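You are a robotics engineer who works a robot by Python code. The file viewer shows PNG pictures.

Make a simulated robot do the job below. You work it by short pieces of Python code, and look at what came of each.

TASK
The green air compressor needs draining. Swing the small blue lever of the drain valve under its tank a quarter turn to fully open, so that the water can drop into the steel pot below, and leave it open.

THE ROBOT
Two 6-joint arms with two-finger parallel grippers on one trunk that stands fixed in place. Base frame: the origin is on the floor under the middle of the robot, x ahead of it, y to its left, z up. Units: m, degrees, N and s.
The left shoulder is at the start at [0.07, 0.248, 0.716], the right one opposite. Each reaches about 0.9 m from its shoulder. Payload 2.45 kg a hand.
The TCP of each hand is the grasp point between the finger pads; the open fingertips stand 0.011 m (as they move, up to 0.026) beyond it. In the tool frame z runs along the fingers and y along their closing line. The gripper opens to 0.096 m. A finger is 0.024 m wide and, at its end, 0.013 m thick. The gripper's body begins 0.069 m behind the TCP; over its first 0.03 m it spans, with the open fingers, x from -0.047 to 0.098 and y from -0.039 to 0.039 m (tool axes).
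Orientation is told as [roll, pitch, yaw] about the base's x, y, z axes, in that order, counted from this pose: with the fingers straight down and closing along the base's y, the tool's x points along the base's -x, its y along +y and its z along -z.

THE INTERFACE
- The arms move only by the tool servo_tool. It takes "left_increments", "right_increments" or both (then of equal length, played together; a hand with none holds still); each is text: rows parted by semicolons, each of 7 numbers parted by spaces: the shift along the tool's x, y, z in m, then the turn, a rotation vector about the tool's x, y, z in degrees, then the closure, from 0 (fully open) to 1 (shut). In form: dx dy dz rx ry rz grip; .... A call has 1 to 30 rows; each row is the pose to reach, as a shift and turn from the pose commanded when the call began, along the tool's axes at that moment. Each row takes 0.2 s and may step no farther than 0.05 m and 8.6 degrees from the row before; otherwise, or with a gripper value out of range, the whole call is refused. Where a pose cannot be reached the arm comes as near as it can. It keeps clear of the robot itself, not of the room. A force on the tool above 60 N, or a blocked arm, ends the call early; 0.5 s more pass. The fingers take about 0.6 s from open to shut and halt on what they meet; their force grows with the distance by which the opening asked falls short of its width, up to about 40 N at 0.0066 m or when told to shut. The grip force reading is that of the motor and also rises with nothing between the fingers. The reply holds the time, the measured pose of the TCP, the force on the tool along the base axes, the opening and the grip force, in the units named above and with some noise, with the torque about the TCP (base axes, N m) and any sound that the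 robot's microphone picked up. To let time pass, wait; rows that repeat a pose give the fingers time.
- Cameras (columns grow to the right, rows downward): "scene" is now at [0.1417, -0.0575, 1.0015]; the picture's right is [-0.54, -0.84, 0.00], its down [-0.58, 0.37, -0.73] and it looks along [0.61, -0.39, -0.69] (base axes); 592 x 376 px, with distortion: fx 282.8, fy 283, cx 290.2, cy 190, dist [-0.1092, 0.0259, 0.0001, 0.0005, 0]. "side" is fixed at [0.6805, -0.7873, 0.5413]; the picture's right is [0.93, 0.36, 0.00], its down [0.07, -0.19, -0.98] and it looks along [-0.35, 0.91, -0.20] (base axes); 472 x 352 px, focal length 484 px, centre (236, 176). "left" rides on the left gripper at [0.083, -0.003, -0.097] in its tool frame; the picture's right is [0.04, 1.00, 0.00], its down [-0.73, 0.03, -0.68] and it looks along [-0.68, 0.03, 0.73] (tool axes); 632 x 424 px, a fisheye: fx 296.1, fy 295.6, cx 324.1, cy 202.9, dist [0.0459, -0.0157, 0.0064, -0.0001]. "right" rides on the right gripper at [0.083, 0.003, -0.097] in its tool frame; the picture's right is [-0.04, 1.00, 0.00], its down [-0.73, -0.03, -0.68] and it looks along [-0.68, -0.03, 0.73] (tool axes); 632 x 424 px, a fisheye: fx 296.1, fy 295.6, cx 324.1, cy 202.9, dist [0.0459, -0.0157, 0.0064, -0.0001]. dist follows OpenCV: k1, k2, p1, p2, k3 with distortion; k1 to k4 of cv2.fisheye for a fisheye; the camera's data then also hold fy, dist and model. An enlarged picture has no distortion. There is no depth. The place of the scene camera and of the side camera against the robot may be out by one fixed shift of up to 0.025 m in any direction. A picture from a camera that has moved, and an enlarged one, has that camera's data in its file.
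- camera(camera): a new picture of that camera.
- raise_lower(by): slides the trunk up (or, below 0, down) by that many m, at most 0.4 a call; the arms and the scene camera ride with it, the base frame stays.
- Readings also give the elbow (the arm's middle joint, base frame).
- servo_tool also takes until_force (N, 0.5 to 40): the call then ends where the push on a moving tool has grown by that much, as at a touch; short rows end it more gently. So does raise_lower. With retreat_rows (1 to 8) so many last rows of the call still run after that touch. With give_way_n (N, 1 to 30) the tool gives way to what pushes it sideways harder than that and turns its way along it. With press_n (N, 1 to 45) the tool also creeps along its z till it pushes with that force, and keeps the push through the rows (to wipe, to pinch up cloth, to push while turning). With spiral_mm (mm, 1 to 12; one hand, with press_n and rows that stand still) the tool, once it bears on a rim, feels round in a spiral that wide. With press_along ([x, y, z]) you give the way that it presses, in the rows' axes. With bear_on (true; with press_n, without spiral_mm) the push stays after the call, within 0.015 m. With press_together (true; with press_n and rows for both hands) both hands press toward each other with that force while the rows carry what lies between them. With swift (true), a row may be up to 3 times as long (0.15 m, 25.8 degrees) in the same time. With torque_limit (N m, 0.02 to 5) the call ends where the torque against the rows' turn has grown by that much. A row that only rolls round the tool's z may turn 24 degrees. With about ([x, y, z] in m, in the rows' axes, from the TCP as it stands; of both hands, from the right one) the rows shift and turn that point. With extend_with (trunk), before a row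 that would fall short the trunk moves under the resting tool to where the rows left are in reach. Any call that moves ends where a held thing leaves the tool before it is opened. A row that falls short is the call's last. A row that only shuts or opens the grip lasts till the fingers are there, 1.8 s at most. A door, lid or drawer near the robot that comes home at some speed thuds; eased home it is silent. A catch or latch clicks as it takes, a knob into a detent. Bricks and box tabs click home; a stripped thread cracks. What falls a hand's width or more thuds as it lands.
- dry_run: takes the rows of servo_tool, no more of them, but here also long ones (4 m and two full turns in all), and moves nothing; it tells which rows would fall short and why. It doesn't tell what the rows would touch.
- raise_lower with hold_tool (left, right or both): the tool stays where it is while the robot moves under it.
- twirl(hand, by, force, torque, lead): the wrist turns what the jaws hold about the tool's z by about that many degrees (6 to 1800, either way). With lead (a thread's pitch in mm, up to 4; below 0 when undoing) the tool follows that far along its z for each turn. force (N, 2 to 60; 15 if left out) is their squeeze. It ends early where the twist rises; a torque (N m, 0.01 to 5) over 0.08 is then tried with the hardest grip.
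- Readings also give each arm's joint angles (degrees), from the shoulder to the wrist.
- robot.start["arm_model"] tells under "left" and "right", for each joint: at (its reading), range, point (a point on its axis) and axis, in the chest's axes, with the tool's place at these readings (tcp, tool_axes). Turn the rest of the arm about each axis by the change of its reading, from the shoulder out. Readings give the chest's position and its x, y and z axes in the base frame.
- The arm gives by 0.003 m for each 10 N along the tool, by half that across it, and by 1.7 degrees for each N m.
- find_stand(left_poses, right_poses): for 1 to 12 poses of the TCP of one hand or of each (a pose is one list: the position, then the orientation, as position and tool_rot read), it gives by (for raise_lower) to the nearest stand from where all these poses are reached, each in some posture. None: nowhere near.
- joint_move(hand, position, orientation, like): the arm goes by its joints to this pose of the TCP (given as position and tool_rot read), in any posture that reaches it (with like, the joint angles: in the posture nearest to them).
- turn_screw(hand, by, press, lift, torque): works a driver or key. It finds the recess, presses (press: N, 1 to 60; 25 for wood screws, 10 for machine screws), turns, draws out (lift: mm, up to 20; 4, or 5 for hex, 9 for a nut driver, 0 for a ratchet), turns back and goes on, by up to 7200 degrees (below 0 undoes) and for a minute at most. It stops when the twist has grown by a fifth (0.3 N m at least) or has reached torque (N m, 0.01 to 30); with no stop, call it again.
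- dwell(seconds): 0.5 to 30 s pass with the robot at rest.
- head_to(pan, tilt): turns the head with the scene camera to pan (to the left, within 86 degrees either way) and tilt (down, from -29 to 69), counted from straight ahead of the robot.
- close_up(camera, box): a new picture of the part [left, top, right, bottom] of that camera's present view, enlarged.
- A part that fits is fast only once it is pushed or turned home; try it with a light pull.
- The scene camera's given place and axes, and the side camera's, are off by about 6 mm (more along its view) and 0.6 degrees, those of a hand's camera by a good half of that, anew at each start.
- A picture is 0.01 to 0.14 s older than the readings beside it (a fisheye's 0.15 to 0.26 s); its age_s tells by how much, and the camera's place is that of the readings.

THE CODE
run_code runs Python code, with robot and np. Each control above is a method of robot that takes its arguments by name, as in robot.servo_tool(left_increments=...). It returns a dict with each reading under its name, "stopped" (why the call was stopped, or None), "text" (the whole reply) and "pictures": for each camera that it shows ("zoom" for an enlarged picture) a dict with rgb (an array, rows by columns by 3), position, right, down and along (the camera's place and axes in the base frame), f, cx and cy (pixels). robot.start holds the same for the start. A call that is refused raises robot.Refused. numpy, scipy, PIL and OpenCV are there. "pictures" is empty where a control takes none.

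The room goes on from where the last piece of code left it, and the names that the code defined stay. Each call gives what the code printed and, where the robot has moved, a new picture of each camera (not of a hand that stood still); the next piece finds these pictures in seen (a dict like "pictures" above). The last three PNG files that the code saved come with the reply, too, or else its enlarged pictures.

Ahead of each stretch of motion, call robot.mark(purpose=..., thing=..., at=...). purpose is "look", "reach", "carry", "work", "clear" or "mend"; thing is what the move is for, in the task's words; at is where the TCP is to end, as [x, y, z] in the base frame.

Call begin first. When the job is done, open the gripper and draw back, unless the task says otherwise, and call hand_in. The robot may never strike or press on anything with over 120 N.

Request:
begin()

```text
The code runs in /workdir/runs/start0.
clock: 0.0
left_position: [0.3416, 0.2465, 0.4375]
left_tool_rot: [0.1, 0.2, 0.0]
left_wrist_force: [-0.1, -0.7, 0.1]
left_wrist_torque: [0.0, -0.03, 0.01]
left_gripper_width: 0.0961
left_finger_force: 0.0
left_joint angles: [134.6, 0.0, 0.0, 144.1, 0.0, 9.5, 0.0]
left_elbow: [0.3578, 0.2473, 0.9583]
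right_position: [0.3496, -0.3681, 0.4369]
right_tool_rot: [0.1, 0.1, -0.1]
right_wrist_force: [-0.4, -0.1, 0.0]
right_wrist_torque: [0.0, 0.0, 0.0]
right_gripper_width: 0.096
right_finger_force: 0.0
right_joint angles: [142.4, 46.4, 0.0, 137.7, 81.6, 35.4, -112.4]
right_elbow: [0.2558, -0.521, 0.9004]
trunk travel left (down, up): [-0.2, 0.64]
chest position: [0.002, 0.0001, 0.7161]
chest axes: [[1.0, 0.0, -0.003], [0.0, 1.0, 0.001], [0.003, -0.001, 1.0]]
head pan, tilt: [-32.5, 43.3]
at 0 s; pictures: scene, right, left, side
```

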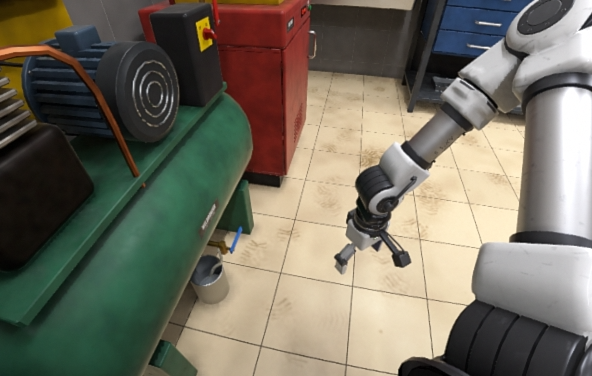

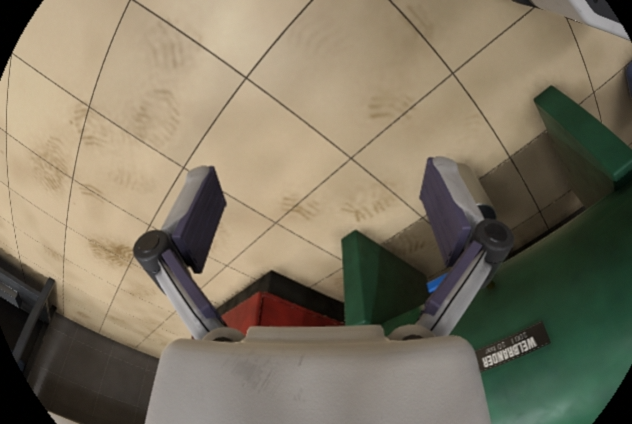

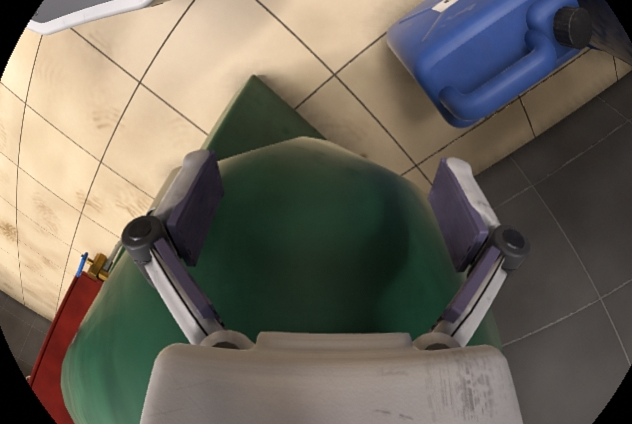

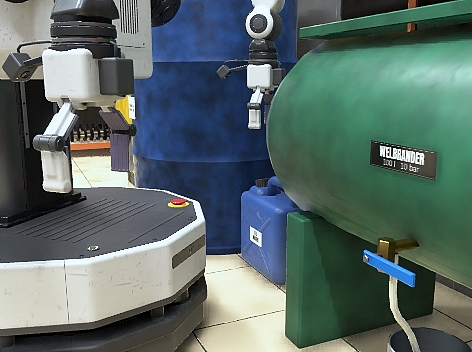

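```python
from PIL import Image
S=robot.start
print(S.keys())
for k,p in S['pictures'].items():
    print(k,{a:b for a,b in p.items() if a!='rgb'})
z1=robot.close_up(camera='side',box=[340,215,450,300]); 
z2=robot.close_up(camera='scene',box=[180,205,280,310])
z3=robot.close_up(camera='left',box=[55,230,135,300])
for n,z in (('z1',z1),('z2',z2),('z3',z3)):
    p=z['pictures']['zoom']; print(n,p['rgb'].shape,{a:b for a,b in p.items() if a!='rgb'})
    Image.fromarray(p['rgb']).save(n+'.png')
print(S['arm_model'])
```

```text
dict_keys(['stopped', 'text', 'clock', 'left_position', 'left_tool_rot', 'left_wrist_force', 'left_wrist_torque', 'left_gripper_width', 'left_finger_force', 'left_joint angles', 'left_elbow', 'right_position', 'right_tool_rot', 'right_wrist_force', 'right_wrist_torque', 'right_gripper_width', 'right_finger_force', 'right_joint angles', 'right_elbow', 'trunk travel left (down, up)', 'chest position', 'chest axes', 'head pan, tilt', 'pictures', 'arm_model'])
scene {'position': array([ 0.1417, -0.0575,  1.0015]), 'right': array([-5.377e-01, -8.431e-01,  8.000e-04]), 'down': array([-0.5803,  0.3694, -0.7258]), 'along': array([ 0.6117, -0.3907, -0.6879]), 'f': 282.8, 'cx': 290.2, 'cy': 190.0, 'fy': 283.0, 'dist': array([-1.092e-01,  2.590e-02,  1.000e-04,  5.000e-04,  0.000e+00]), 'model': 'radial', 'age_s': 0.019}
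right {'position': array([ 0.2668, -0.3665,  0.5345]), 'right': array([3.960e-02, 9.992e-01, 7.000e-04]), 'down': array([ 0.7343, -0.0296,  0.6782]), 'along': array([ 0.6777, -0.0263, -0.7349]), 'f': 296.1, 'cx': 324.1, 'cy': 202.9, 'fy': 295.6, 'dist': array([ 0.0459, -0.0157,  0.0064, -0.0001]), 'model': 'fisheye', 'age_s': 0.18}
left {'position': array([0.2564, 0.2441, 0.5354]), 'right': array([-4.090e-02,  9.992e-01,  5.000e-04]), 'down': array([0.7367, 0.0299, 0.6755]), 'along': array([ 0.6749,  0.028 , -0.7373]), 'f': 296.1, 'cx': 324.1, 'cy': 202.9, 'fy': 295.6, 'dist': array([ 0.0459, -0.0157,  0.0064, -0.0001]), 'model': 'fisheye', 'age_s': 0.224}
side {'position': array([ 0.6805, -0.7873,  0.5413]), 'right': array([0.9332, 0.3594, 0.    ]), 'down': array([ 0.0731, -0.1898, -0.9791]), 'along': array([-0.3518,  0.9137, -0.2034]), 'f': 483.6, 'cx': 236.0, 'cy': 176.0, 'age_s': 0.098}
z1 (352, 472, 3) {'position': array([ 0.6805, -0.7873,  0.5413]), 'right': array([0.9332, 0.3594, 0.    ]), 'down': array([ 0.0731, -0.1898, -0.9791]), 'along': array([-0.3518,  0.9137, -0.2034]), 'f': 2002.5, 'cx': -422.4, 'cy': -161.5, 'age_s': 0.098}
z2 (380, 592, 3) {'position': array([ 0.1417, -0.0575,  1.0015]), 'right': array([-5.377e-01, -8.431e-01,  8.000e-04]), 'down': array([-0.5803,  0.3694, -0.7258]), 'along': array([ 0.6117, -0.3907, -0.6879]), 'f': 981.2, 'cx': 512.0, 'cy': -52.0, 'age_s': 0.019}
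z3 (632, 632, 3) {'position': array([0.2564, 0.2441, 0.5354]), 'right': array([-4.090e-02,  9.992e-01,  5.000e-04]), 'down': array([0.7367, 0.0299, 0.6755]), 'along': array([ 0.6749,  0.028 , -0.7373]), 'f': 1153.8, 'cx': 1473.1, 'cy': -10.8, 'age_s': 0.224}
{'left': {'at': [134.59, 0.01, 0.0, 144.07, 0.0, 9.47, -0.01], 'range': [[-66.0, 170.0], [-23.0, 147.0], [0.0, 0.0], [2.0, 144.0], [-164.0, 164.0], [-115.0, 115.0], [-172.0, 172.0]], 'point': [[0.0678, 0.1767, 0.0003], [0.0678, 0.249, 0.0002], [0.1479, 0.2491, 0.0796], [0.3565, 0.2493, 0.2428], [0.371, 0.2491, 0.1395], [0.3367, 0.2489, -0.0693], [0.3369, 0.2488, -0.1243]], 'axis': [[0.0, -1.0, 0.001], [-0.7041, 0.0007, 0.7101], [0.0, 0.0, 0.0], [-0.0001, 1.0, -0.0011], [0.1618, 0.0011, 0.9868], [0.0001, -1.0, 0.0011], [-0.0028, 0.0011, 1.0]], 'slides': [False, False, False, False, False, False, False], 'tcp': [0.3373, 0.2487, -0.2759], 'tool_axes': [[-1.0, 0.0, -0.0028], [0.0, 1.0, -0.0011], [0.0028, -0.0011, -1.0]]}, 'right': {'at': [142.43, 46.42, 0.0, 137.72, 81.55, 35.42, -112.39], 'range': [[-66.0, 170.0], [-23.0, 147.0], [0.0, 0.0], [2.0, 144.0], [-164.0, 164.0], [-115.0, 115.0], [-172.0, 172.0]], 'point': [[0.0678, -0.1752, 0.0006], [0.0678, -0.2475, 0.0007], [0.115, -0.3291, 0.0625], [0.2498, -0.5195, 0.188], [0.2991, -0.4814, 0.1044], [0.3467, -0.3681, -0.0679], [0.3469, -0.3682, -0.1229]], 'axis': [[0.0, -1.0, 0.001], [0.7945, -0.0006, -0.6073], [0.0, 0.0, 0.0], [0.4399, 0.6899, 0.5749], [0.2248, 0.5352, -0.8143], [-0.9246, 0.3808, -0.005], [0.005, -0.001, -1.0]], 'slides': [False, False, False, False, False, False, False], 'tcp': [0.3477, -0.3683, -0.2745], 'tool_axes': [[-1.0, -0.0001, -0.005], [-0.0001, 1.0, -0.001], [0.005, -0.001, -1.0]]}}
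at 0 s; pictures: z1.png, z2.png, z3.png
```

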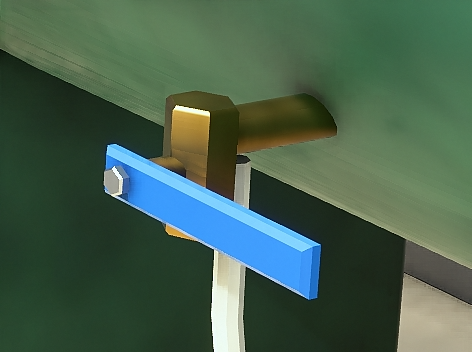

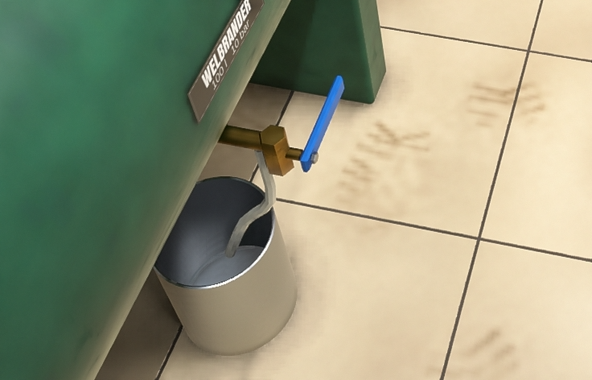

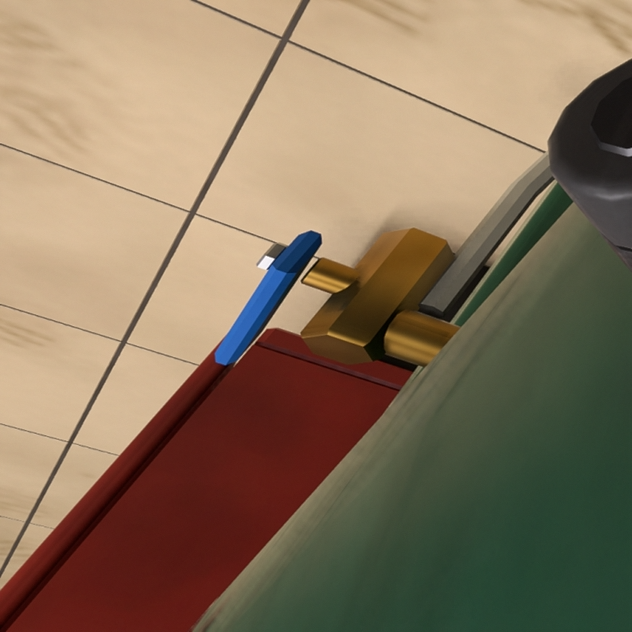

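```python
import cv2
from scipy.spatial.transform import Rotation as Rot
np.set_printoptions(precision=4,suppress=True)
def ray(p,uv):
    u,v=uv
    fy=p.get('fy',p['f'])
    K=np.array([[p['f'],0,p['cx']],[0,fy,p['cy']],[0,0,1.]])
    m=p.get('model')
    pt=np.array([[[u,v]]],float)
    if m=='fisheye': x,y=cv2.fisheye.undistortPoints(pt,K,np.array(p['dist']))[0,0]
    elif m=='radial': x,y=cv2.undistortPoints(pt,K,np.array(p['dist']))[0,0]
    else: x,y=(u-p['cx'])/p['f'],(v-p['cy'])/fy
    d=x*p['right']+y*p['down']+p['along']
    return np.array(p['position']),d/np.linalg.norm(d)
def proj(p,X):
    d=np.array(X)-p['position']
    c=np.array([d@p['right'],d@p['down'],d@p['along']])
    fy=p.get('fy',p['f'])
    K=np.array([[p['f'],0,p['cx']],[0,fy,p['cy']],[0,0,1.]])
    m=p.get('model')
    if m=='fisheye': return cv2.fisheye.projectPoints(c.reshape(1,1,3),np.zeros(3),np.zeros(3),K,np.array(p['dist']))[0][0,0]
    if m=='radial': return cv2.projectPoints(c.reshape(1,1,3),np.zeros(3),np.zeros(3),K,np.array(p['dist']))[0][0,0]
    return np.array([p['cx']+p['f']*c[0]/c[2],p['cy']+fy*c[1]/c[2]])
def tri(rs):
    A=np.zeros((3,3));b=np.zeros(3)
    for o,d in rs:
        M=np.eye(3)-np.outer(d,d);A+=M;b+=M@o
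    X=np.linalg.solve(A,b)
    return X,[round(float(np.linalg.norm(np.cross(X-o,d))),4) for o,d in rs]
P1,P2,P3=[z['pictures']['zoom'] for z in (z1,z2,z3)]
for n,a,b,c in (('nut',(112,181),(316,158),(266,258)),('tip',(315,270),(340,82),(224,358)),('root',(107,167),(305,166),(311,236)),('bodytop',(202,98),(273,133),(340,345))):
    print(n,tri([ray(P1,a),ray(P2,b)]),tri([ray(P1,a),ray(P2,b),ray(P3,c)]))
z4=robot.close_up(camera='right',box=[400,240,500,320])
z5=robot.close_up(camera='scene',box=[205,218,255,262])
z6=robot.close_up(camera='side',box=[330,230,472,352])
for n,z in (('z4',z4),('z5',z5),('z6',z6)):
    p=z['pictures']['zoom']; print(n,p['rgb'].shape,p['f'],p['cx'],p['cy'])
    Image.fromarray(p['rgb']).save(n+'.png')
```

```text
nut (array([ 0.6261, -0.1753,  0.3106]), [0.0025, 0.0025]) (array([ 0.6255, -0.1727,  0.3042]), [0.004, 0.0071, 0.0083])
tip (array([ 0.687 , -0.2263,  0.312 ]), [0.0029, 0.0029]) (array([ 0.6868, -0.2248,  0.3072]), [0.0029, 0.0062, 0.0063])
root (array([ 0.6234, -0.1643,  0.311 ]), [0.0026, 0.0026]) (array([ 0.6225, -0.1601,  0.3013]), [0.0063, 0.0098, 0.0125])
bodytop (array([ 0.6504, -0.1516,  0.3337]), [0.0032, 0.0032]) (array([ 0.6502, -0.1485,  0.3257]), [0.0052, 0.0087, 0.0104])
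z4 (632, 632, 3) 1440.5 -378.6 -113.7
z5 (380, 592, 3) 2376.9 808.8 -235.9
z6 (352, 472, 3) 1395.2 -208.9 -155.8
at 0 s; pictures: z4.png, z5.png, z6.png
```

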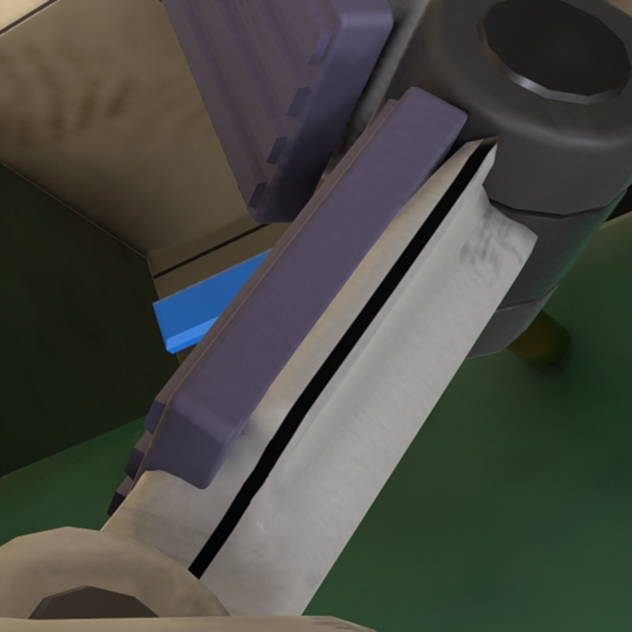

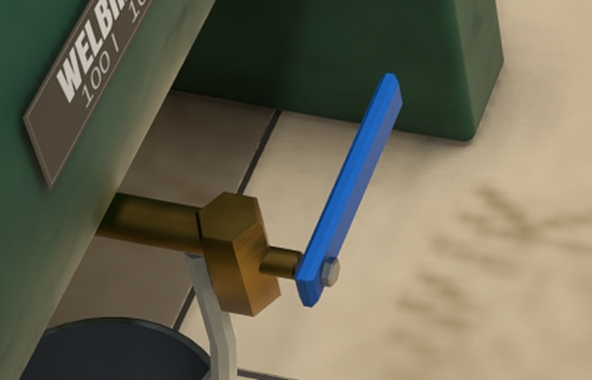

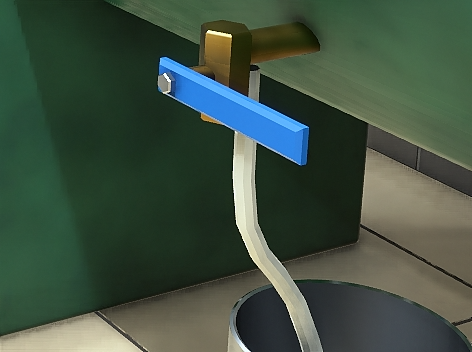

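```python
z7=robot.close_up(camera='right',box=[470,305,565,385])
z8=robot.close_up(camera='scene',box=[180,195,240,240])
z9=robot.close_up(camera='side',box=[360,125,450,195])
for n,z in (('z7',z7),('z8',z8),('z9',z9)):
    p=z['pictures']['zoom']; print(n,p['rgb'].shape,p['f'],p['cx'],p['cy'])
    Image.fromarray(p['rgb']).save(n+'.png')
```

```text
z7 (632, 632, 3) 970.9 -535.9 -314.0
z8 (380, 592, 3) 2338.2 969.4 -41.8
z9 (352, 472, 3) 2431.6 -613.8 256.5
at 0 s; pictures: z7.png, z8.png, z9.png
```

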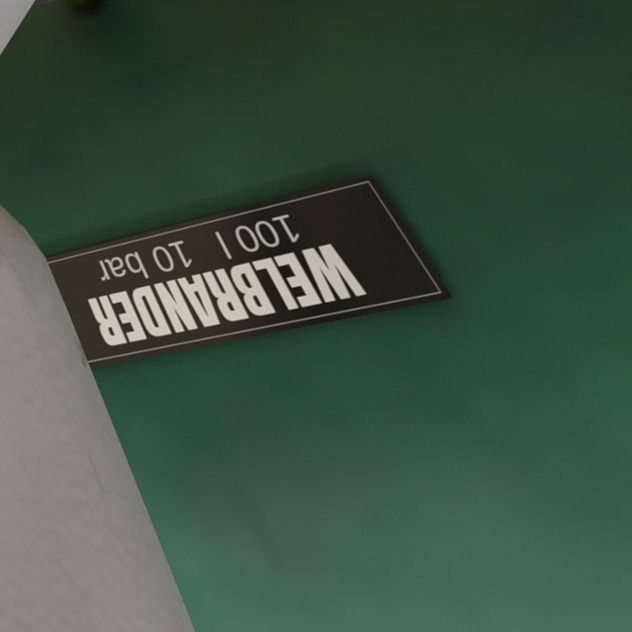

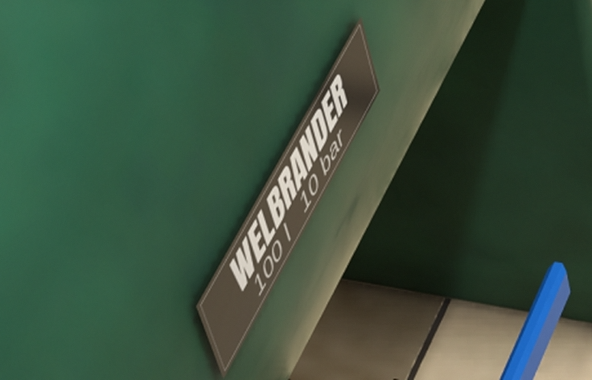

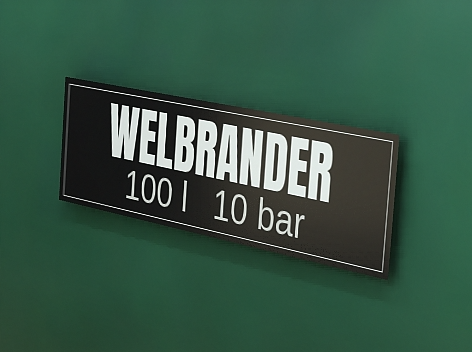

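```python
P4,P5,P6,P7,P8,P9=[z['pictures']['zoom'] for z in (z4,z5,z6,z7,z8,z9)]
L={}
for n,a,b,c in (('TL',(70,84),(200,305),(441,293)),('BL',(64,195),(223,367),(369,181)),('TR',(393,141),(359,28),None),('BR',(383,272),(377,91),None)):
    r=tri([ray(P9,a),ray(P8,b)]);L[n]=r[0]
    print(n,r, None if c is None else proj(P7,r[0]),c)
for a,b in (('TL','TR'),('BL','BR')):
    d=L[b]-L[a];print(d,np.degrees(np.arctan2(d[1],d[0])))
# fit a common shift of fixed cameras
from scipy.optimize import least_squares
obs=[ [(P9,(70,84),1),(P8,(200,305),1),(P7,(441,293),0)],
      [(P9,(64,195),1),(P8,(223,367),1),(P7,(369,181),0)],
      [(P1,(112,181),1),(P5,(333,272),1),(P3,(266,258),0)],
      [(P1,(315,270),1),(P5,(395,88),1),(P3,(224,358),0),(P4,(162,327),0)]]
def res(x):
    s=x[:3];r=[]
    for i,o in enumerate(obs):
        X=x[3+3*i:6+3*i]
        for p,uv,f in o:
            oo,d=ray(p,uv); r+=list(np.cross(X-(oo+f*s),d))
    return r
x0=np.r_[0,0,0,L['TL'],L['BL'],.626,-.175,.31,.687,-.226,.312]
o=least_squares(res,x0);print(o.x.reshape(-1,3));print(np.linalg.norm(o.fun.reshape(-1,3),axis=1))
print(tri([ray(P3,(224,358)),ray(P4,(162,327))]))
```

```text
TL (array([ 0.62  , -0.0981,  0.4541]), [0.0038, 0.0038]) [403.8771 341.8341] (441, 293)
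BL (array([ 0.6204, -0.0985,  0.4231]), [0.004, 0.004]) [334.0759 230.0735] (369, 181)
TR (array([ 0.7011, -0.18  ,  0.4554]), [0.0042, 0.0042]) None None
BR (array([ 0.7015, -0.1809,  0.4244]), [0.0043, 0.0043]) None None
[ 0.081  -0.0818  0.0013] -45.27675585490629
[ 0.0811 -0.0824  0.0012] -45.47226769238701
[[-0.0111  0.0114 -0.0098]
 [ 0.609  -0.0869  0.4442]
 [ 0.6092 -0.0869  0.413 ]
 [ 0.6152 -0.1637  0.301 ]
 [ 0.6756 -0.2158  0.3027]]
[0.0038 0.0037 0.0002 0.0038 0.0043 0.0006 0.0028 0.0026 0.0002 0.0028
 0.0026 0.0031 0.0028]
(array([ 0.6753, -0.2157,  0.3031]), [0.0029, 0.0029])
at 0 s; pictures: none, as the robot has not moved
```

```python
R0=np.diag([-1.,1,-1])
def rpy2R(r): return Rot.from_euler('xyz',r,degrees=True).as_matrix()@R0
def R2rpy(R): return Rot.from_matrix(R@R0.T).as_euler('xyz',degrees=True)
am=S['arm_model']['right']
chest=np.array(S['chest position']);CA=np.array(S['chest axes']).T
def fk(q,allp=False):
    R=np.eye(3);t=np.zeros(3);pts=[]
    for i in range(7):
        p=np.array(am['point'][i]);pts.append(chest+CA@(R@p+t))
        ax=np.array(am['axis'][i])
        if np.linalg.norm(ax)<.5: continue
        Ri=Rot.from_rotvec(ax/np.linalg.norm(ax)*np.radians(q[i]-am['at'][i])).as_matrix()
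        t=R@(p-Ri@p)+t;R=R@Ri
    P=chest+CA@(R@np.array(am['tcp'])+t);RR=CA@R@np.array(am['tool_axes']).T
    return (P,RR,pts) if allp else (P,RR)
def ik(P,R,q0):
    def f(q):
        p,r=fk(q);return np.r_[(p-P)*3,Rot.from_matrix(r@R.T).as_rotvec(),q[2]*.01]
    o=least_squares(f,q0);return o.x,np.linalg.norm(o.fun)
def rows(p0,Rr0,poses):
    out=[]
    for p,R,g in poses:
        d=Rr0.T@(p-p0);rv=Rot.from_matrix(Rr0.T@R).as_rotvec(degrees=True)
        out.append(' '.join('%.5f'%v for v in [*d,*rv,g]))
    return '; '.join(out)
h=np.radians(-45.3)
u=np.array([np.cos(h),np.sin(h),0]);a=np.array([-np.sin(h),np.cos(h),0]);Z=np.array([0,0,1.])
piv=np.array([.6152,-.1637,.302])+a*0.0065
Rg=np.c_[-u,np.cross(a,-u),a];print(Rg,R2rpy(Rg),piv)
pg=piv+u*0.055-a*0.012
ppre=pg-a*0.07
p0=np.array(S['right_position']);Rs=rpy2R(S['right_tool_rot'])
def path(pa,Ra,ga,pb,Rb,gb,n,ctrl=None):
    rv=Rot.from_matrix(Ra.T@Rb).as_rotvec();out=[]
    for i in range(1,n+1):
        s=i/n;s=s*s*(3-2*s)
        p=pa+(pb-pa)*s if ctrl is None else (1-s)**2*pa+2*s*(1-s)*ctrl+s*s*pb
        out.append((p,Ra@Rot.from_rotvec(rv*s).as_matrix(),ga+(gb-ga)*s))
    return out
pp=path(p0,Rs,0,ppre,Rg,0.45,20,ctrl=ppre-a*0.08+Z*0.02)
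q=np.array(S['right_joint angles'])
for p,R,g in pp[1::2]+[(pg,Rg,0)]:
    q,e=ik(p,R,q);print(p,q.round(0),round(e,4),fk(q,True)[2][5])
qg=q.copy()
for sg in (1,-1):
    q=qg.copy()
    for t in (30,60,95):
        Rt=Rot.from_rotvec(a*np.radians(sg*t)).as_matrix()
        q,e=ik(piv+Rt@(pg-piv),Rt@Rg,q);print(sg*t,piv+Rt@(pg-piv),q.round(0),round(e,4))
print(robot.dry_run(right_increments=rows(p0,Rs,pp+[(pg,Rg,.45)]))['text'])
```

```text
[[-0.7034 -0.      0.7108]
 [ 0.7108  0.      0.7034]
 [-0.      1.      0.    ]] [ 90.    0.  -45.3] [ 0.6198 -0.1591  0.302 ]
[ 0.3603 -0.365   0.4305] [ 140.   46.   -0.  135.   82.   31. -113.] 0.0 [ 0.3571 -0.3739  0.6369]
[ 0.3884 -0.3565  0.414 ] [ 136.   45.    0.  130.   85.   22. -115.] 0.0 [ 0.3745 -0.388   0.6177]
[ 0.4269 -0.3439  0.3917] [ 130.   44.   -0.  123.  101.    7. -128.] 0.0 [ 0.3959 -0.407   0.586 ]
[ 0.469  -0.3287  0.3678] [121.  41.   0. 115.  74. -13. -97.] 0.0 [ 0.4156 -0.4254  0.5424]
[ 0.5091 -0.3121  0.3457] [ 111.   36.   -0.  106.   85.  -34. -100.] 0.0 [ 0.4308 -0.4378  0.4898]
[ 0.5432 -0.2955  0.3278] [100.  31.   0.  97.  93. -54. -98.] 0.0 [ 0.4409 -0.4403  0.4338]
[ 0.5693 -0.2802  0.3151] [ 91.  27.   0.  88. 101. -70. -94.] 0.0 [ 0.4471 -0.433   0.3815]
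[ 0.5869 -0.2676  0.3072] [ 84.  22.   0.  81. 109. -82. -90.] 0.0 [ 0.4507 -0.4196  0.3393]
[ 0.5969 -0.2591  0.3032] [ 79.  19.  -0.  76. 115. -89. -86.] 0.0 [ 0.4527 -0.4067  0.3118]
[ 0.6002 -0.2559  0.302 ] [ 78.  18.   0.  75. 118. -92. -85.] 0.0 [ 0.4534 -0.4012  0.302 ]
[ 0.65   -0.2067  0.302 ] [ 77.  11.  -0.  67. 124. -86. -80.] 0.0 [ 0.5031 -0.352   0.302 ]
30 [ 0.6448 -0.2014  0.2745] [ 72.  10.   0.  61. 125. -86. -49.] 0.0
60 [ 0.6306 -0.1871  0.2544] [ 69.   9.   0.  60. 127. -87. -21.] 0.0
95 [ 0.6079 -0.1642  0.2472] [ 69.   7.  -0.  65. 129. -89.  10.] 0.0
-30 [ 0.6448 -0.2014  0.3295] [  82.   12.   -0.   75.  124.  -87. -113.] 0.0
-60 [ 0.6306 -0.1871  0.3496] [  86.   11.   -0.   82.  124.  -89. -147.] 0.0
-95 [ 0.6079 -0.1642  0.3568] [  87.    9.    0.   89.  127.  -91. -186.] 0.0
right hand would fall short: row 7, 8, 9, 10, 11, 12, 13 (row 7: joint 6 at its end (1 is at the shoulder); short by 0.009 m and 2.0 degrees; another posture of the arm reaches the last pose; with extend_with the robot looks for a place from which the rows are in reach)
at 0 s; pictures: scene, side
```

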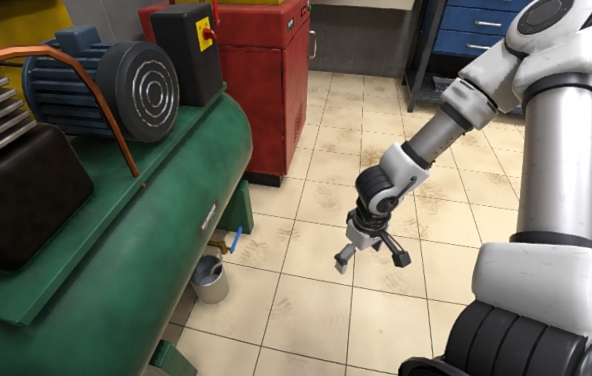

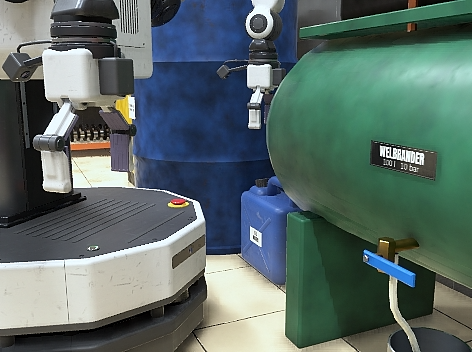

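```python
for flip in (0,1):
  for beta in (-20,-10,0,10,20):
    for r in (0.035,0.055):
        Rb=Rot.from_rotvec(Z*np.radians(beta)).as_matrix()@Rg
        if flip: Rb=Rb@np.diag([-1,-1,1.])
        pgb=piv+u*r-Rb[:,2]*0.012
        q0=qg.copy();q0[6]+=180*flip
        q1,e=ik(pgb,Rb,q0);o=[q1.round(0)[[1,3,4,5,6]]]
        for sg in (1,-1):
            q=q1.copy()
            for t in (30,60,92):
                Rt=Rot.from_rotvec(a*np.radians(sg*t)).as_matrix()
                q,e=ik(piv+Rt@(pgb-piv),Rt@Rb,q)
            o.append(q.round(0)[[1,3,4,5,6]])
        print(flip,beta,r,*o)
```

```text
0 -20 0.035 [  4.  82. 152. -93. -91.] [  7.  84. 127. -70.   4.] [   6.   66.  131. -108. -176.]
0 -20 0.055 [  5.  79. 150. -91. -89.] [  7.  80. 127. -70.   4.] [   6.   71.  130. -109. -178.]
0 -10 0.035 [  7.  78. 138. -90. -88.] [  8.  78. 127. -80.   4.] [   8.   76.  128. -100. -180.]
0 -10 0.055 [  9.  74. 137. -88. -86.] [  7.  73. 127. -80.   5.] [   8.   81.  127. -101. -181.]
0 0 0.035 [ 10.  71. 125. -88. -83.] [  7.  70. 128. -90.   6.] [   9.   85.  127.  -91. -182.]
0 0 0.055 [ 11.  67. 124. -86. -80.] [  7.  64. 129. -89.   7.] [   9.   89.  126.  -91. -183.]
0 10 0.035 [ 12.  62. 114. -87. -76.] [  6.  59. 131. -97.   9.] [   9.   91.  127.  -81. -183.]
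0 10 0.055 [ 13.  57. 113. -86. -72.] [  6.  52. 132. -96.  11.] [   9.   95.  127.  -81. -184.]
0 20 0.035 [ 13.  50. 103. -89. -67.] [   5.   43.  136. -102.   15.] [   8.   96.  128.  -70. -183.]
0 20 0.055 [ 14.  43. 103. -88. -62.] [  5.  32. 137. -99.  18.] [   9.   99.  128.  -69. -183.]
1 -20 0.035 [  4.  82. 152. -93.  89.] [  7.  84. 127. -70. 184.] [   6.   66.  131. -108.    4.]
1 -20 0.055 [  5.  79. 150. -91.  91.] [  7.  80. 127. -70. 184.] [   6.   71.  130. -109.    2.]
1 -10 0.035 [  7.  78. 138. -90.  92.] [  8.  78. 127. -80. 184.] [   8.   76.  128. -100.    0.]
1 -10 0.055 [  9.  74. 137. -88.  94.] [  7.  73. 127. -80. 185.] [   8.   81.  127. -101.   -1.]
1 0 0.035 [ 10.  71. 125. -88.  97.] [  7.  70. 128. -90. 186.] [  9.  85. 127. -91.  -2.]
1 0 0.055 [ 11.  67. 124. -86. 100.] [  7.  64. 129. -89. 187.] [  9.  89. 126. -91.  -3.]
1 10 0.035 [ 12.  62. 114. -87. 104.] [  6.  59. 131. -97. 189.] [  9.  92. 127. -81.  -3.]
1 10 0.055 [ 13.  57. 113. -86. 108.] [  6.  52. 132. -96. 191.] [  9.  95. 127. -81.  -4.]
1 20 0.035 [ 13.  50. 103. -89. 113.] [   5.   43.  136. -102.  195.] [  8.  96. 128. -70.  -3.]
1 20 0.055 [ 14.  43. 103. -88. 118.] [  5.  32. 137. -99. 198.] [  9.  99. 128. -69.  -3.]
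at 0 s; pictures: none, as the robot has not moved
```

```python
qs=np.array(S['right_joint angles'])
ppre=pg-a*0.06
qpre,e=ik(ppre,Rg,qg);print(ppre,qpre,e)
for s in np.linspace(0,1,11):
    P,R,pts=fk(qs+(qpre-qs)*s,True)
    tips=[P+R@np.array([0,y,.011]) for y in (-.06,.06)]
    cam=P+R@np.array([.1,0,-.097])
    print(round(s,1),P,'tips to lever plane',[round(float((piv-t)@a),3) for t in tips],'cam',cam,'elbow',pts[3],round(float((piv-pts[3])@a),3))
```

```text
[ 0.6073 -0.2489  0.302 ] [ 77.6364  17.3386  -0.      73.7578 118.5293 -91.1122 -84.3642] 5.770375485004279e-08
0.0 [ 0.3488 -0.3679  0.4401] tips to lever plane [0.382, 0.297] cam [ 0.2487 -0.3679  0.5369] elbow [ 0.2525 -0.5195  0.9028] 0.515
0.1 [ 0.3793 -0.3553  0.414 ] tips to lever plane [0.355, 0.261] cam [ 0.277  -0.3538  0.5086] elbow [ 0.2818 -0.506   0.8907] 0.484
0.2 [ 0.4139 -0.3447  0.3894] tips to lever plane [0.324, 0.224] cam [ 0.308  -0.3411  0.4798] elbow [ 0.3099 -0.4918  0.8738] 0.454
0.3 [ 0.4509 -0.3357  0.3666] tips to lever plane [0.291, 0.19] cam [ 0.3403 -0.3298  0.4512] elbow [ 0.3362 -0.4771  0.8522] 0.425
0.4 [ 0.4885 -0.3274  0.3464] tips to lever plane [0.256, 0.157] cam [ 0.3727 -0.3194  0.4233] elbow [ 0.3599 -0.4617  0.8263] 0.398
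0.5 [ 0.5246 -0.3187  0.3293] tips to lever plane [0.219, 0.127] cam [ 0.4032 -0.3093  0.397 ] elbow [ 0.3803 -0.4458  0.7965] 0.372
0.6 [ 0.557  -0.3086  0.316 ] tips to lever plane [0.182, 0.102] cam [ 0.4301 -0.2988  0.3728] elbow [ 0.3968 -0.4293  0.7632] 0.349
0.7 [ 0.5833 -0.2963  0.3068] tips to lever plane [0.146, 0.081] cam [ 0.4516 -0.2872  0.3512] elbow [ 0.4087 -0.4124  0.7271] 0.328
0.8 [ 0.6016 -0.2818  0.3016] tips to lever plane [0.112, 0.066] cam [ 0.4659 -0.2744  0.3324] elbow [ 0.4157 -0.3951  0.6889] 0.311
0.9 [ 0.6101 -0.2655  0.3003] tips to lever plane [0.083, 0.059] cam [ 0.4718 -0.2604  0.3162] elbow [ 0.4174 -0.3774  0.6493] 0.297
1.0 [ 0.6073 -0.2489  0.302 ] tips to lever plane [0.061, 0.061] cam [ 0.468 -0.246  0.302] elbow [ 0.4136 -0.3593  0.6093] 0.287
at 0 s; pictures: none, as the robot has not moved
```

```python
robot.mark(purpose='reach',thing='small blue lever of the drain valve',at=[float(v) for v in pg])
r=robot.joint_move(hand='right',position=[float(v) for v in ppre],orientation=[float(v) for v in R2rpy(Rg)],like=[float(v) for v in qpre])
print(r['text'])
```

```text
clock: 3.6
left_position: [0.3412, 0.2468, 0.4371]
left_tool_rot: [0.1, 0.2, 0.0]
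left_wrist_force: [-0.7, -0.1, -0.1]
left_wrist_torque: [0.02, 0.01, -0.01]
left_gripper_width: 0.0961
left_finger_force: 0.0
left_joint angles: [134.6, 0.0, 0.0, 144.2, 0.1, 9.6, -0.1]
left_elbow: [0.3598, 0.2449, 0.9591]
right_position: [0.6067, -0.2486, 0.3012]
right_tool_rot: [89.8, -0.1, -45.2]
right_wrist_force: [0.8, -1.1, -0.9]
right_wrist_torque: [-0.01, 0.02, 0.01]
right_gripper_width: 0.096
right_finger_force: 0.1
right_joint angles: [78.3, 17.5, 0.0, 74.9, 118.2, -91.2, -85.2]
right_elbow: [0.4151, -0.3622, 0.6135]
trunk travel left (down, up): [-0.2, 0.64]
chest position: [0.0024, 0.0004, 0.7161]
chest axes: [[1.0, 0.0, -0.0037], [0.0, 1.0, 0.0006], [0.0037, -0.0006, 1.0]]
head pan, tilt: [-32.5, 43.3]
at 4 s; pictures: scene, right, side
```

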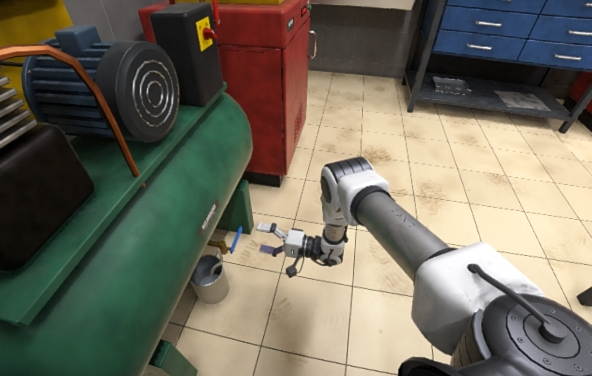

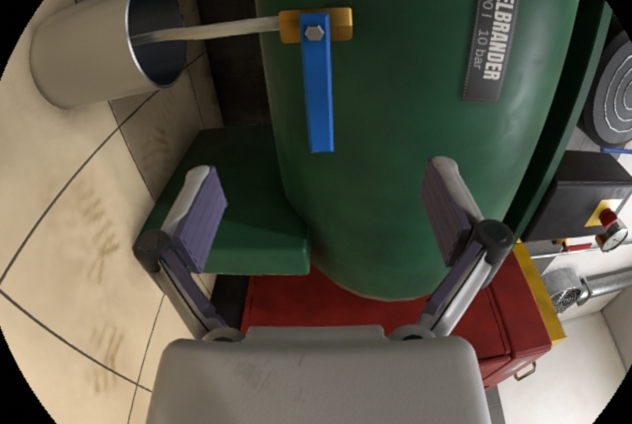

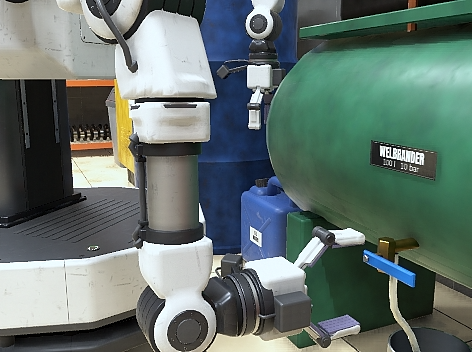

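```python
H1=seen['right']
za=robot.close_up(camera='right',box=[240,0,400,165])
zb=robot.close_up(camera='side',box=[290,210,440,352])
zc=robot.close_up(camera='scene',box=[205,205,315,285])
for n,z in (('za',za),('zb',zb),('zc',zc)):
    p=z['pictures']['zoom']; print(n,p['rgb'].shape,p['f'],p['cx'],p['cy'],p['position'])
    Image.fromarray(p['rgb']).save(n+'.png')
Pa,Pb,Pc=[z['pictures']['zoom'] for z in (za,zb,zc)]
print(proj(Pa,[.6152,-.1637,.301]),proj(Pa,[.6756,-.2158,.3027]))
```

```text
za (632, 632, 3) 910.3 331.7 748.9 [ 0.479  -0.2603  0.3052]
zb (352, 472, 3) 1198.7 -83.8 -84.3 [ 0.6805 -0.7873  0.5413]
zc (380, 592, 3) 1307.5 439.5 -69.3 [ 0.1423 -0.057   1.0015]
[316.184  153.4087] [342.6365 577.8735]
at 4 s; pictures: za.png, zb.png, zc.png
```

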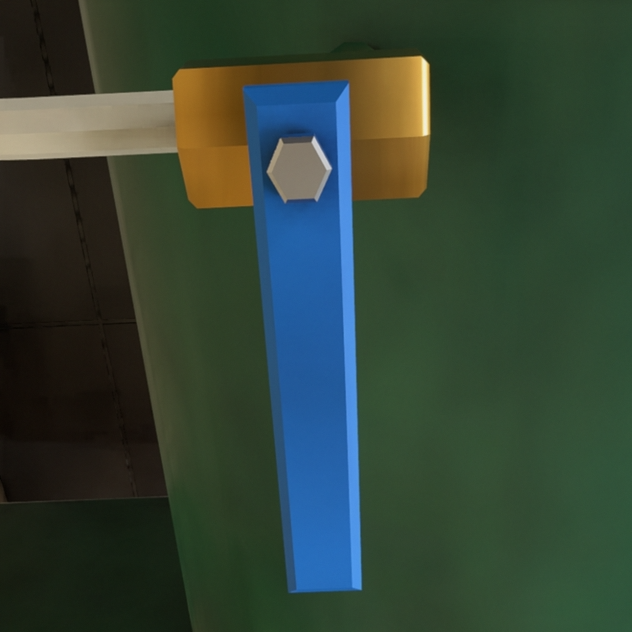

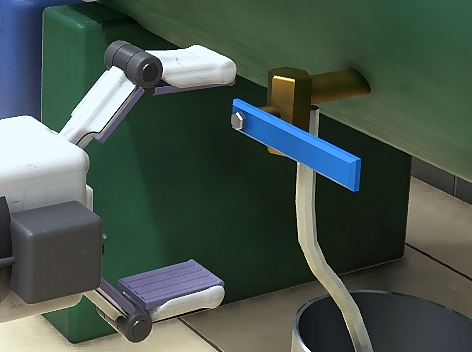

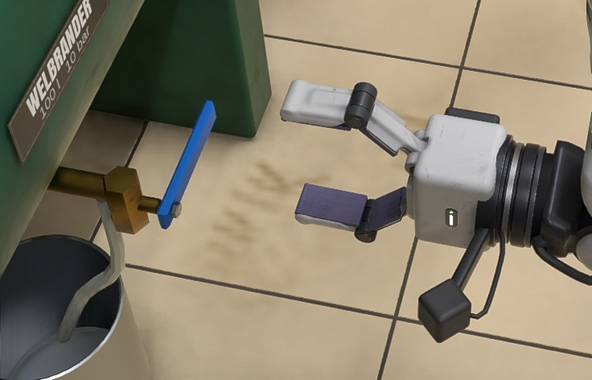

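```python
pc=np.array(r['right_position']);Rc=rpy2R(r['right_tool_rot'])
ft=pc+Rc@np.array([0,-.048,.011])
print(ft,tri([ray(Pb,(208,270)),ray(Pc,(300,197.5))]))
def off(p,uv,X):
    o,d=ray(p,uv);v=X-o;return v-d*(v@d)
ob=off(Pb,(208,270),ft);oc=off(Pc,(300,197.5),ft);print(ob,oc)
def sh(rr,o): return rr[0]+o,rr[1]
for n,ua,ub,uc in (('nut',(299,169),(236,121),(178,210)),('tip',(325,590),(356,176),(214,111))):
    f=[sh(ray(Pb,ub),ob),sh(ray(Pc,uc),oc)]
    print(n,tri(f),tri(f+[ray(Pa,ua)]*3))
print(tri([ray(Pa,(299,169))]*4+[ray(P3,(266,258))]))
print(tri([ray(Pa,(325,590))]*4+[ray(P3,(220,358)),ray(P4,(161,325))]))
for y in (-.048,.048):
    print([proj(H1,pc+Rc@np.array([x,y,.011])) for x in (.012,-.012)])
zd=robot.close_up(camera='right',box=[170,120,490,280]);Pd=zd['pictures']['zoom']
im=Pd['rgb'].copy()
for y in (-.048,.048):
    for x in (.012,-.012):
        v=proj(Pd,pc+Rc@np.array([x,y,.011]));cv2.circle(im,(int(round(v[0])),int(round(v[1]))),2,(255,0,0),-1)
Image.fromarray(im).save('zd.png')
```

```text
[ 0.6144 -0.241   0.2532] (array([ 0.6242, -0.256 ,  0.2655]), [0.0019, 0.0019])
[-0.0063 -0.0019 -0.0023] [-0.0121  0.0147 -0.012 ]
nut (array([ 0.6161, -0.1597,  0.3   ]), [0.0002, 0.0002]) (array([ 0.618 , -0.1625,  0.2986]), [0.0029, 0.0026, 0.0014, 0.0014, 0.0014])
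tip (array([ 0.6772, -0.2126,  0.2995]), [0.0009, 0.0009]) (array([ 0.6781, -0.2163,  0.299 ]), [0.0025, 0.0035, 0.0015, 0.0015, 0.0015])
(array([ 0.6167, -0.1652,  0.2986]), [0.0004, 0.0004, 0.0004, 0.0004, 0.0015])
(array([ 0.6771, -0.2177,  0.2998]), [0.0011, 0.0011, 0.0011, 0.0011, 0.0053, 0.003])
[array([217.4178, 155.285 ]), array([229.6577, 194.6179])]
[array([428.9667, 148.2621]), array([420.4441, 189.0079])]
at 4 s; pictures: zd.png
```

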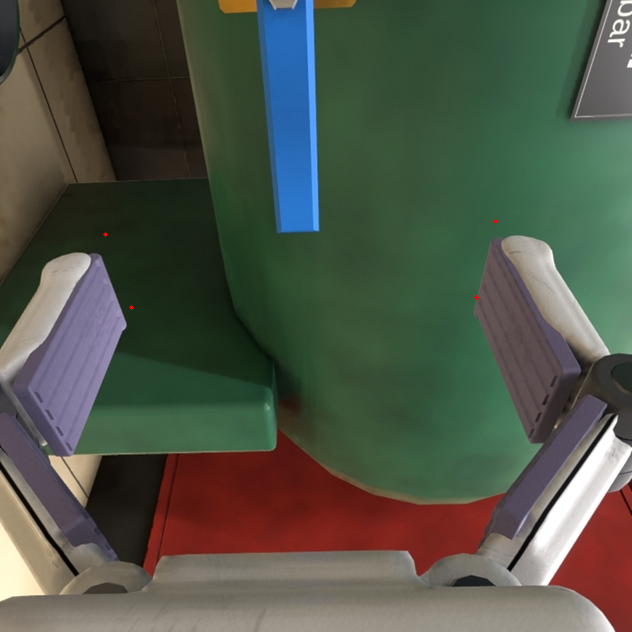

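```python
def tl(p,uv):
    o,d=ray(p,uv);return Rc.T@(o-pc),Rc.T@d
print(tl(Pd,(0,0))[0])
for uv,y in (((100,255),-.048),((127,326),-.048),((492,240),.048),((475,313),.048)):
    o,d=tl(Pd,uv);print(o+d*(y-o[1])/d[1])
for zz in (0.062,0.065,0.068):
    for uv,dz in (((299,169),0),((246,87),.0065),((350,82),.0065),((288,592),.0065),((362,589),.0065)):
        o,d=tl(Pa,uv);print(zz,uv,o+d*(zz+dz-o[2])/d[2])
print(Rc.T@(np.array([.6161,-.1597,.3])-pc),Rc.T@(np.array([.6772,-.2126,.2995])-pc))
```

```text
[ 0.0817  0.0038 -0.0989]
[ 0.0103 -0.048   0.0046]
[-0.0137 -0.048   0.0051]
[0.0072 0.048  0.01  ]
[-0.0165  0.048   0.0093]
0.062 (299, 169) [ 0.053  -0.0025  0.062 ]
0.062 (246, 87) [ 0.0627 -0.01    0.0685]
0.062 (350, 82) [0.0627 0.0056 0.0685]
0.062 (288, 592) [-0.0261 -0.0101  0.0685]
0.062 (362, 589) [-0.026   0.0058  0.0685]
0.065 (299, 169) [ 0.0525 -0.0026  0.065 ]
0.065 (246, 87) [ 0.0623 -0.0103  0.0715]
0.065 (350, 82) [0.0623 0.0056 0.0715]
0.065 (288, 592) [-0.0281 -0.0104  0.0715]
0.065 (362, 589) [-0.0279  0.0059  0.0715]
0.068 (299, 169) [ 0.0519 -0.0027  0.068 ]
0.068 (246, 87) [ 0.062  -0.0105  0.0745]
0.068 (350, 82) [0.062  0.0056 0.0745]
0.068 (288, 592) [-0.03   -0.0106  0.0745]
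0.068 (362, 589) [-0.0299  0.0059  0.0745]
[ 0.0565 -0.0009  0.0693] [-0.0241 -0.0015  0.0754]
at 4 s; pictures: none, as the robot has not moved
```

```python
pivm=pc+Rc@np.array([.0555,-.0012,.072])
pgr=pivm+u*0.0555-a*0.011
print(pivm,pgr)
robot.mark(purpose='reach',thing='small blue lever of the drain valve',at=[float(v) for v in pgr])
pp=path(ppre,Rg,0,pgr,Rg,0.66,7)+[(pgr,Rg,0.89)]
r=robot.servo_tool(right_increments=rows(ppre,Rg,pp))
def show(r):
    print(r['stopped'],*[f"{k}: {r[k]}" for k in r if k.startswith('right_') or 'sound' in k or k=='clock'],sep='\n')
show(r)
```

```text
[ 0.6187 -0.1585  0.2997] [ 0.6499 -0.2057  0.2997]
None
clock: 6.3
right_position: [0.6497, -0.2049, 0.3014]
right_tool_rot: [90.0, 0.0, -45.4]
right_wrist_force: [-1.9, 0.6, 2.3]
right_wrist_torque: [-0.02, 0.01, 0.04]
right_gripper_width: 0.0155
right_finger_force: 27.1
right_joint angles: [77.0, 11.3, 0.0, 67.5, 124.5, -86.7, -80.7]
right_elbow: [0.4182, -0.323, 0.6032]
at 6 s; pictures: scene, right, side
```

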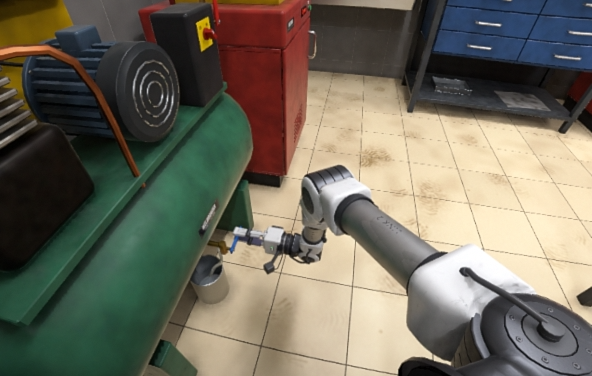

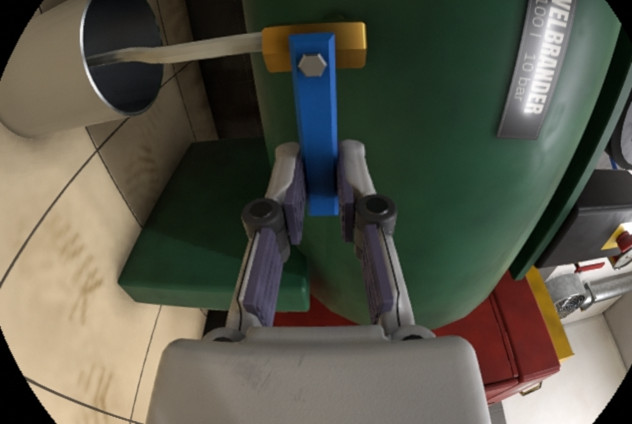

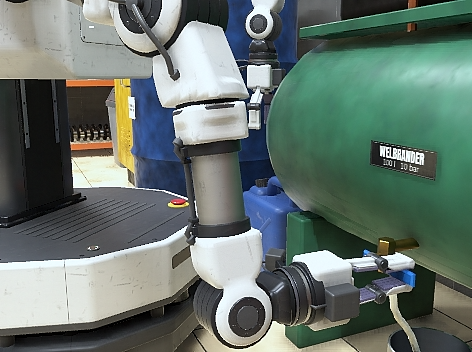

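```python
r_g=r
ze=robot.close_up(camera='right',box=[220,5,430,225])
zf=robot.close_up(camera='side',box=[345,228,435,310])
zg=robot.close_up(camera='scene',box=[205,215,275,265])
for n,z in (('ze',ze),('zf',zf),('zg',zg)):
    p=z['pictures']['zoom']; Image.fromarray(p['rgb']).save(n+'.png')
Pe,Pf,Pg=[z['pictures']['zoom'] for z in (ze,zf,zg)]
print(proj(Pe,pivm-a*0.0065))
```

```text
[296.193  205.8917]
at 6 s; pictures: ze.png, zf.png, zg.png
```

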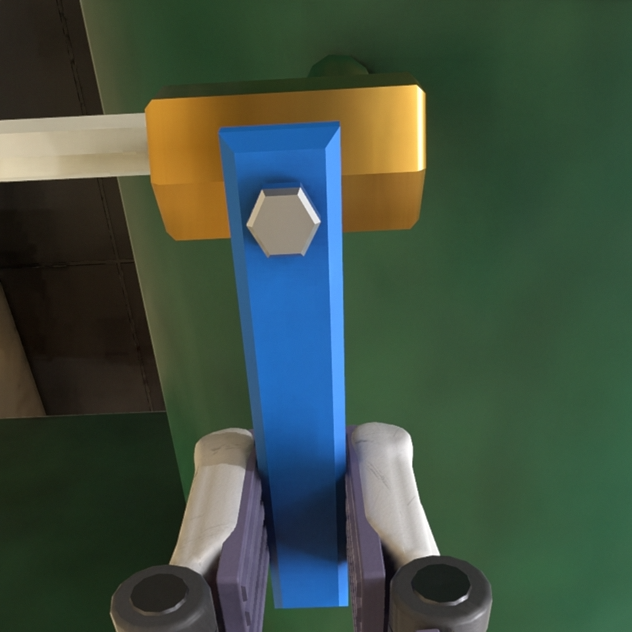

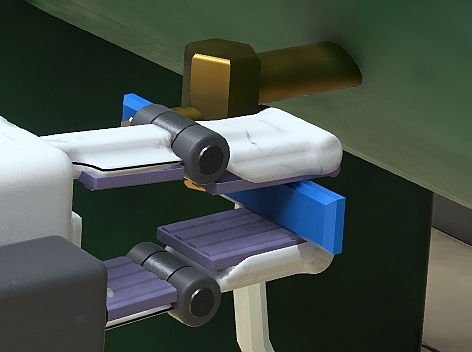

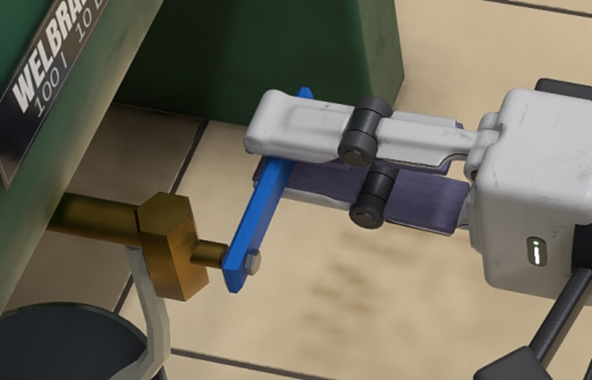

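```python
print(tri([ray(Pa,(299,169)),ray(Pe,(284,222))]))
def arc(t,troll=None):
    Rt=Rot.from_rotvec(a*np.radians(t)).as_matrix()
    Rr=Rt if troll is None else Rot.from_rotvec(a*np.radians(troll)).as_matrix()
    return pivm+Rt@(pgr-pivm),Rr@Rg
angs=[.7,1.4,2.1,2.8,3.6,4.5,5.5,7,9,12,16,20.5,25,30,35,40,45,50,55,60,65,69.5,73,76,78]
pp=[(*arc(-t),0.89) for t in angs]
rw=rows(pgr,Rg,pp)
d=robot.dry_run(right_increments=rw);print(d['text'])
if 'fall short' not in d['text'] or 'no row' in d['text'].lower():
    robot.mark(purpose='work',thing='small blue lever of the drain valve',at=[float(v) for v in arc(-90)[0]])
    r=robot.servo_tool(right_increments=rw,until_force=14)
    print(r['text'])
```

```text
(array([ 0.6247, -0.1594,  0.2976]), [0.0002, 0.0002])
every row is in reach
clock: 11.9
left_position: [0.3417, 0.2468, 0.4375]
left_tool_rot: [0.1, 0.2, 0.0]
left_wrist_force: [-0.6, 0.4, -0.1]
left_wrist_torque: [0.04, 0.0, -0.01]
left_gripper_width: 0.0961
left_finger_force: 0.1
left_joint angles: [134.7, 0.0, 0.0, 144.1, 0.1, 9.5, -0.1]
left_elbow: [0.3594, 0.2496, 0.9606]
right_position: [0.6188, -0.1753, 0.3534]
right_tool_rot: [90.4, -78.3, -46.0]
right_wrist_force: [2.3, -2.6, -0.4]
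right_wrist_torque: [-0.15, -0.01, -0.18]
right_gripper_width: 0.0155
right_finger_force: 27.5
right_joint angles: [87.2, 9.7, 0.0, 86.9, 125.8, -90.4, -167.8]
right_elbow: [0.4387, -0.3104, 0.6662]
right joints allow a turn about the tool's z of: [340.0, 0.0]
trunk travel left (down, up): [-0.2, 0.64]
chest position: [0.0037, -0.0003, 0.7155]
chest axes: [[1.0, -0.0001, -0.004], [0.0001, 1.0, 0.0004], [0.004, -0.0004, 1.0]]
head pan, tilt: [-32.5, 43.3]
at 12 s; pictures: scene, right, side
```

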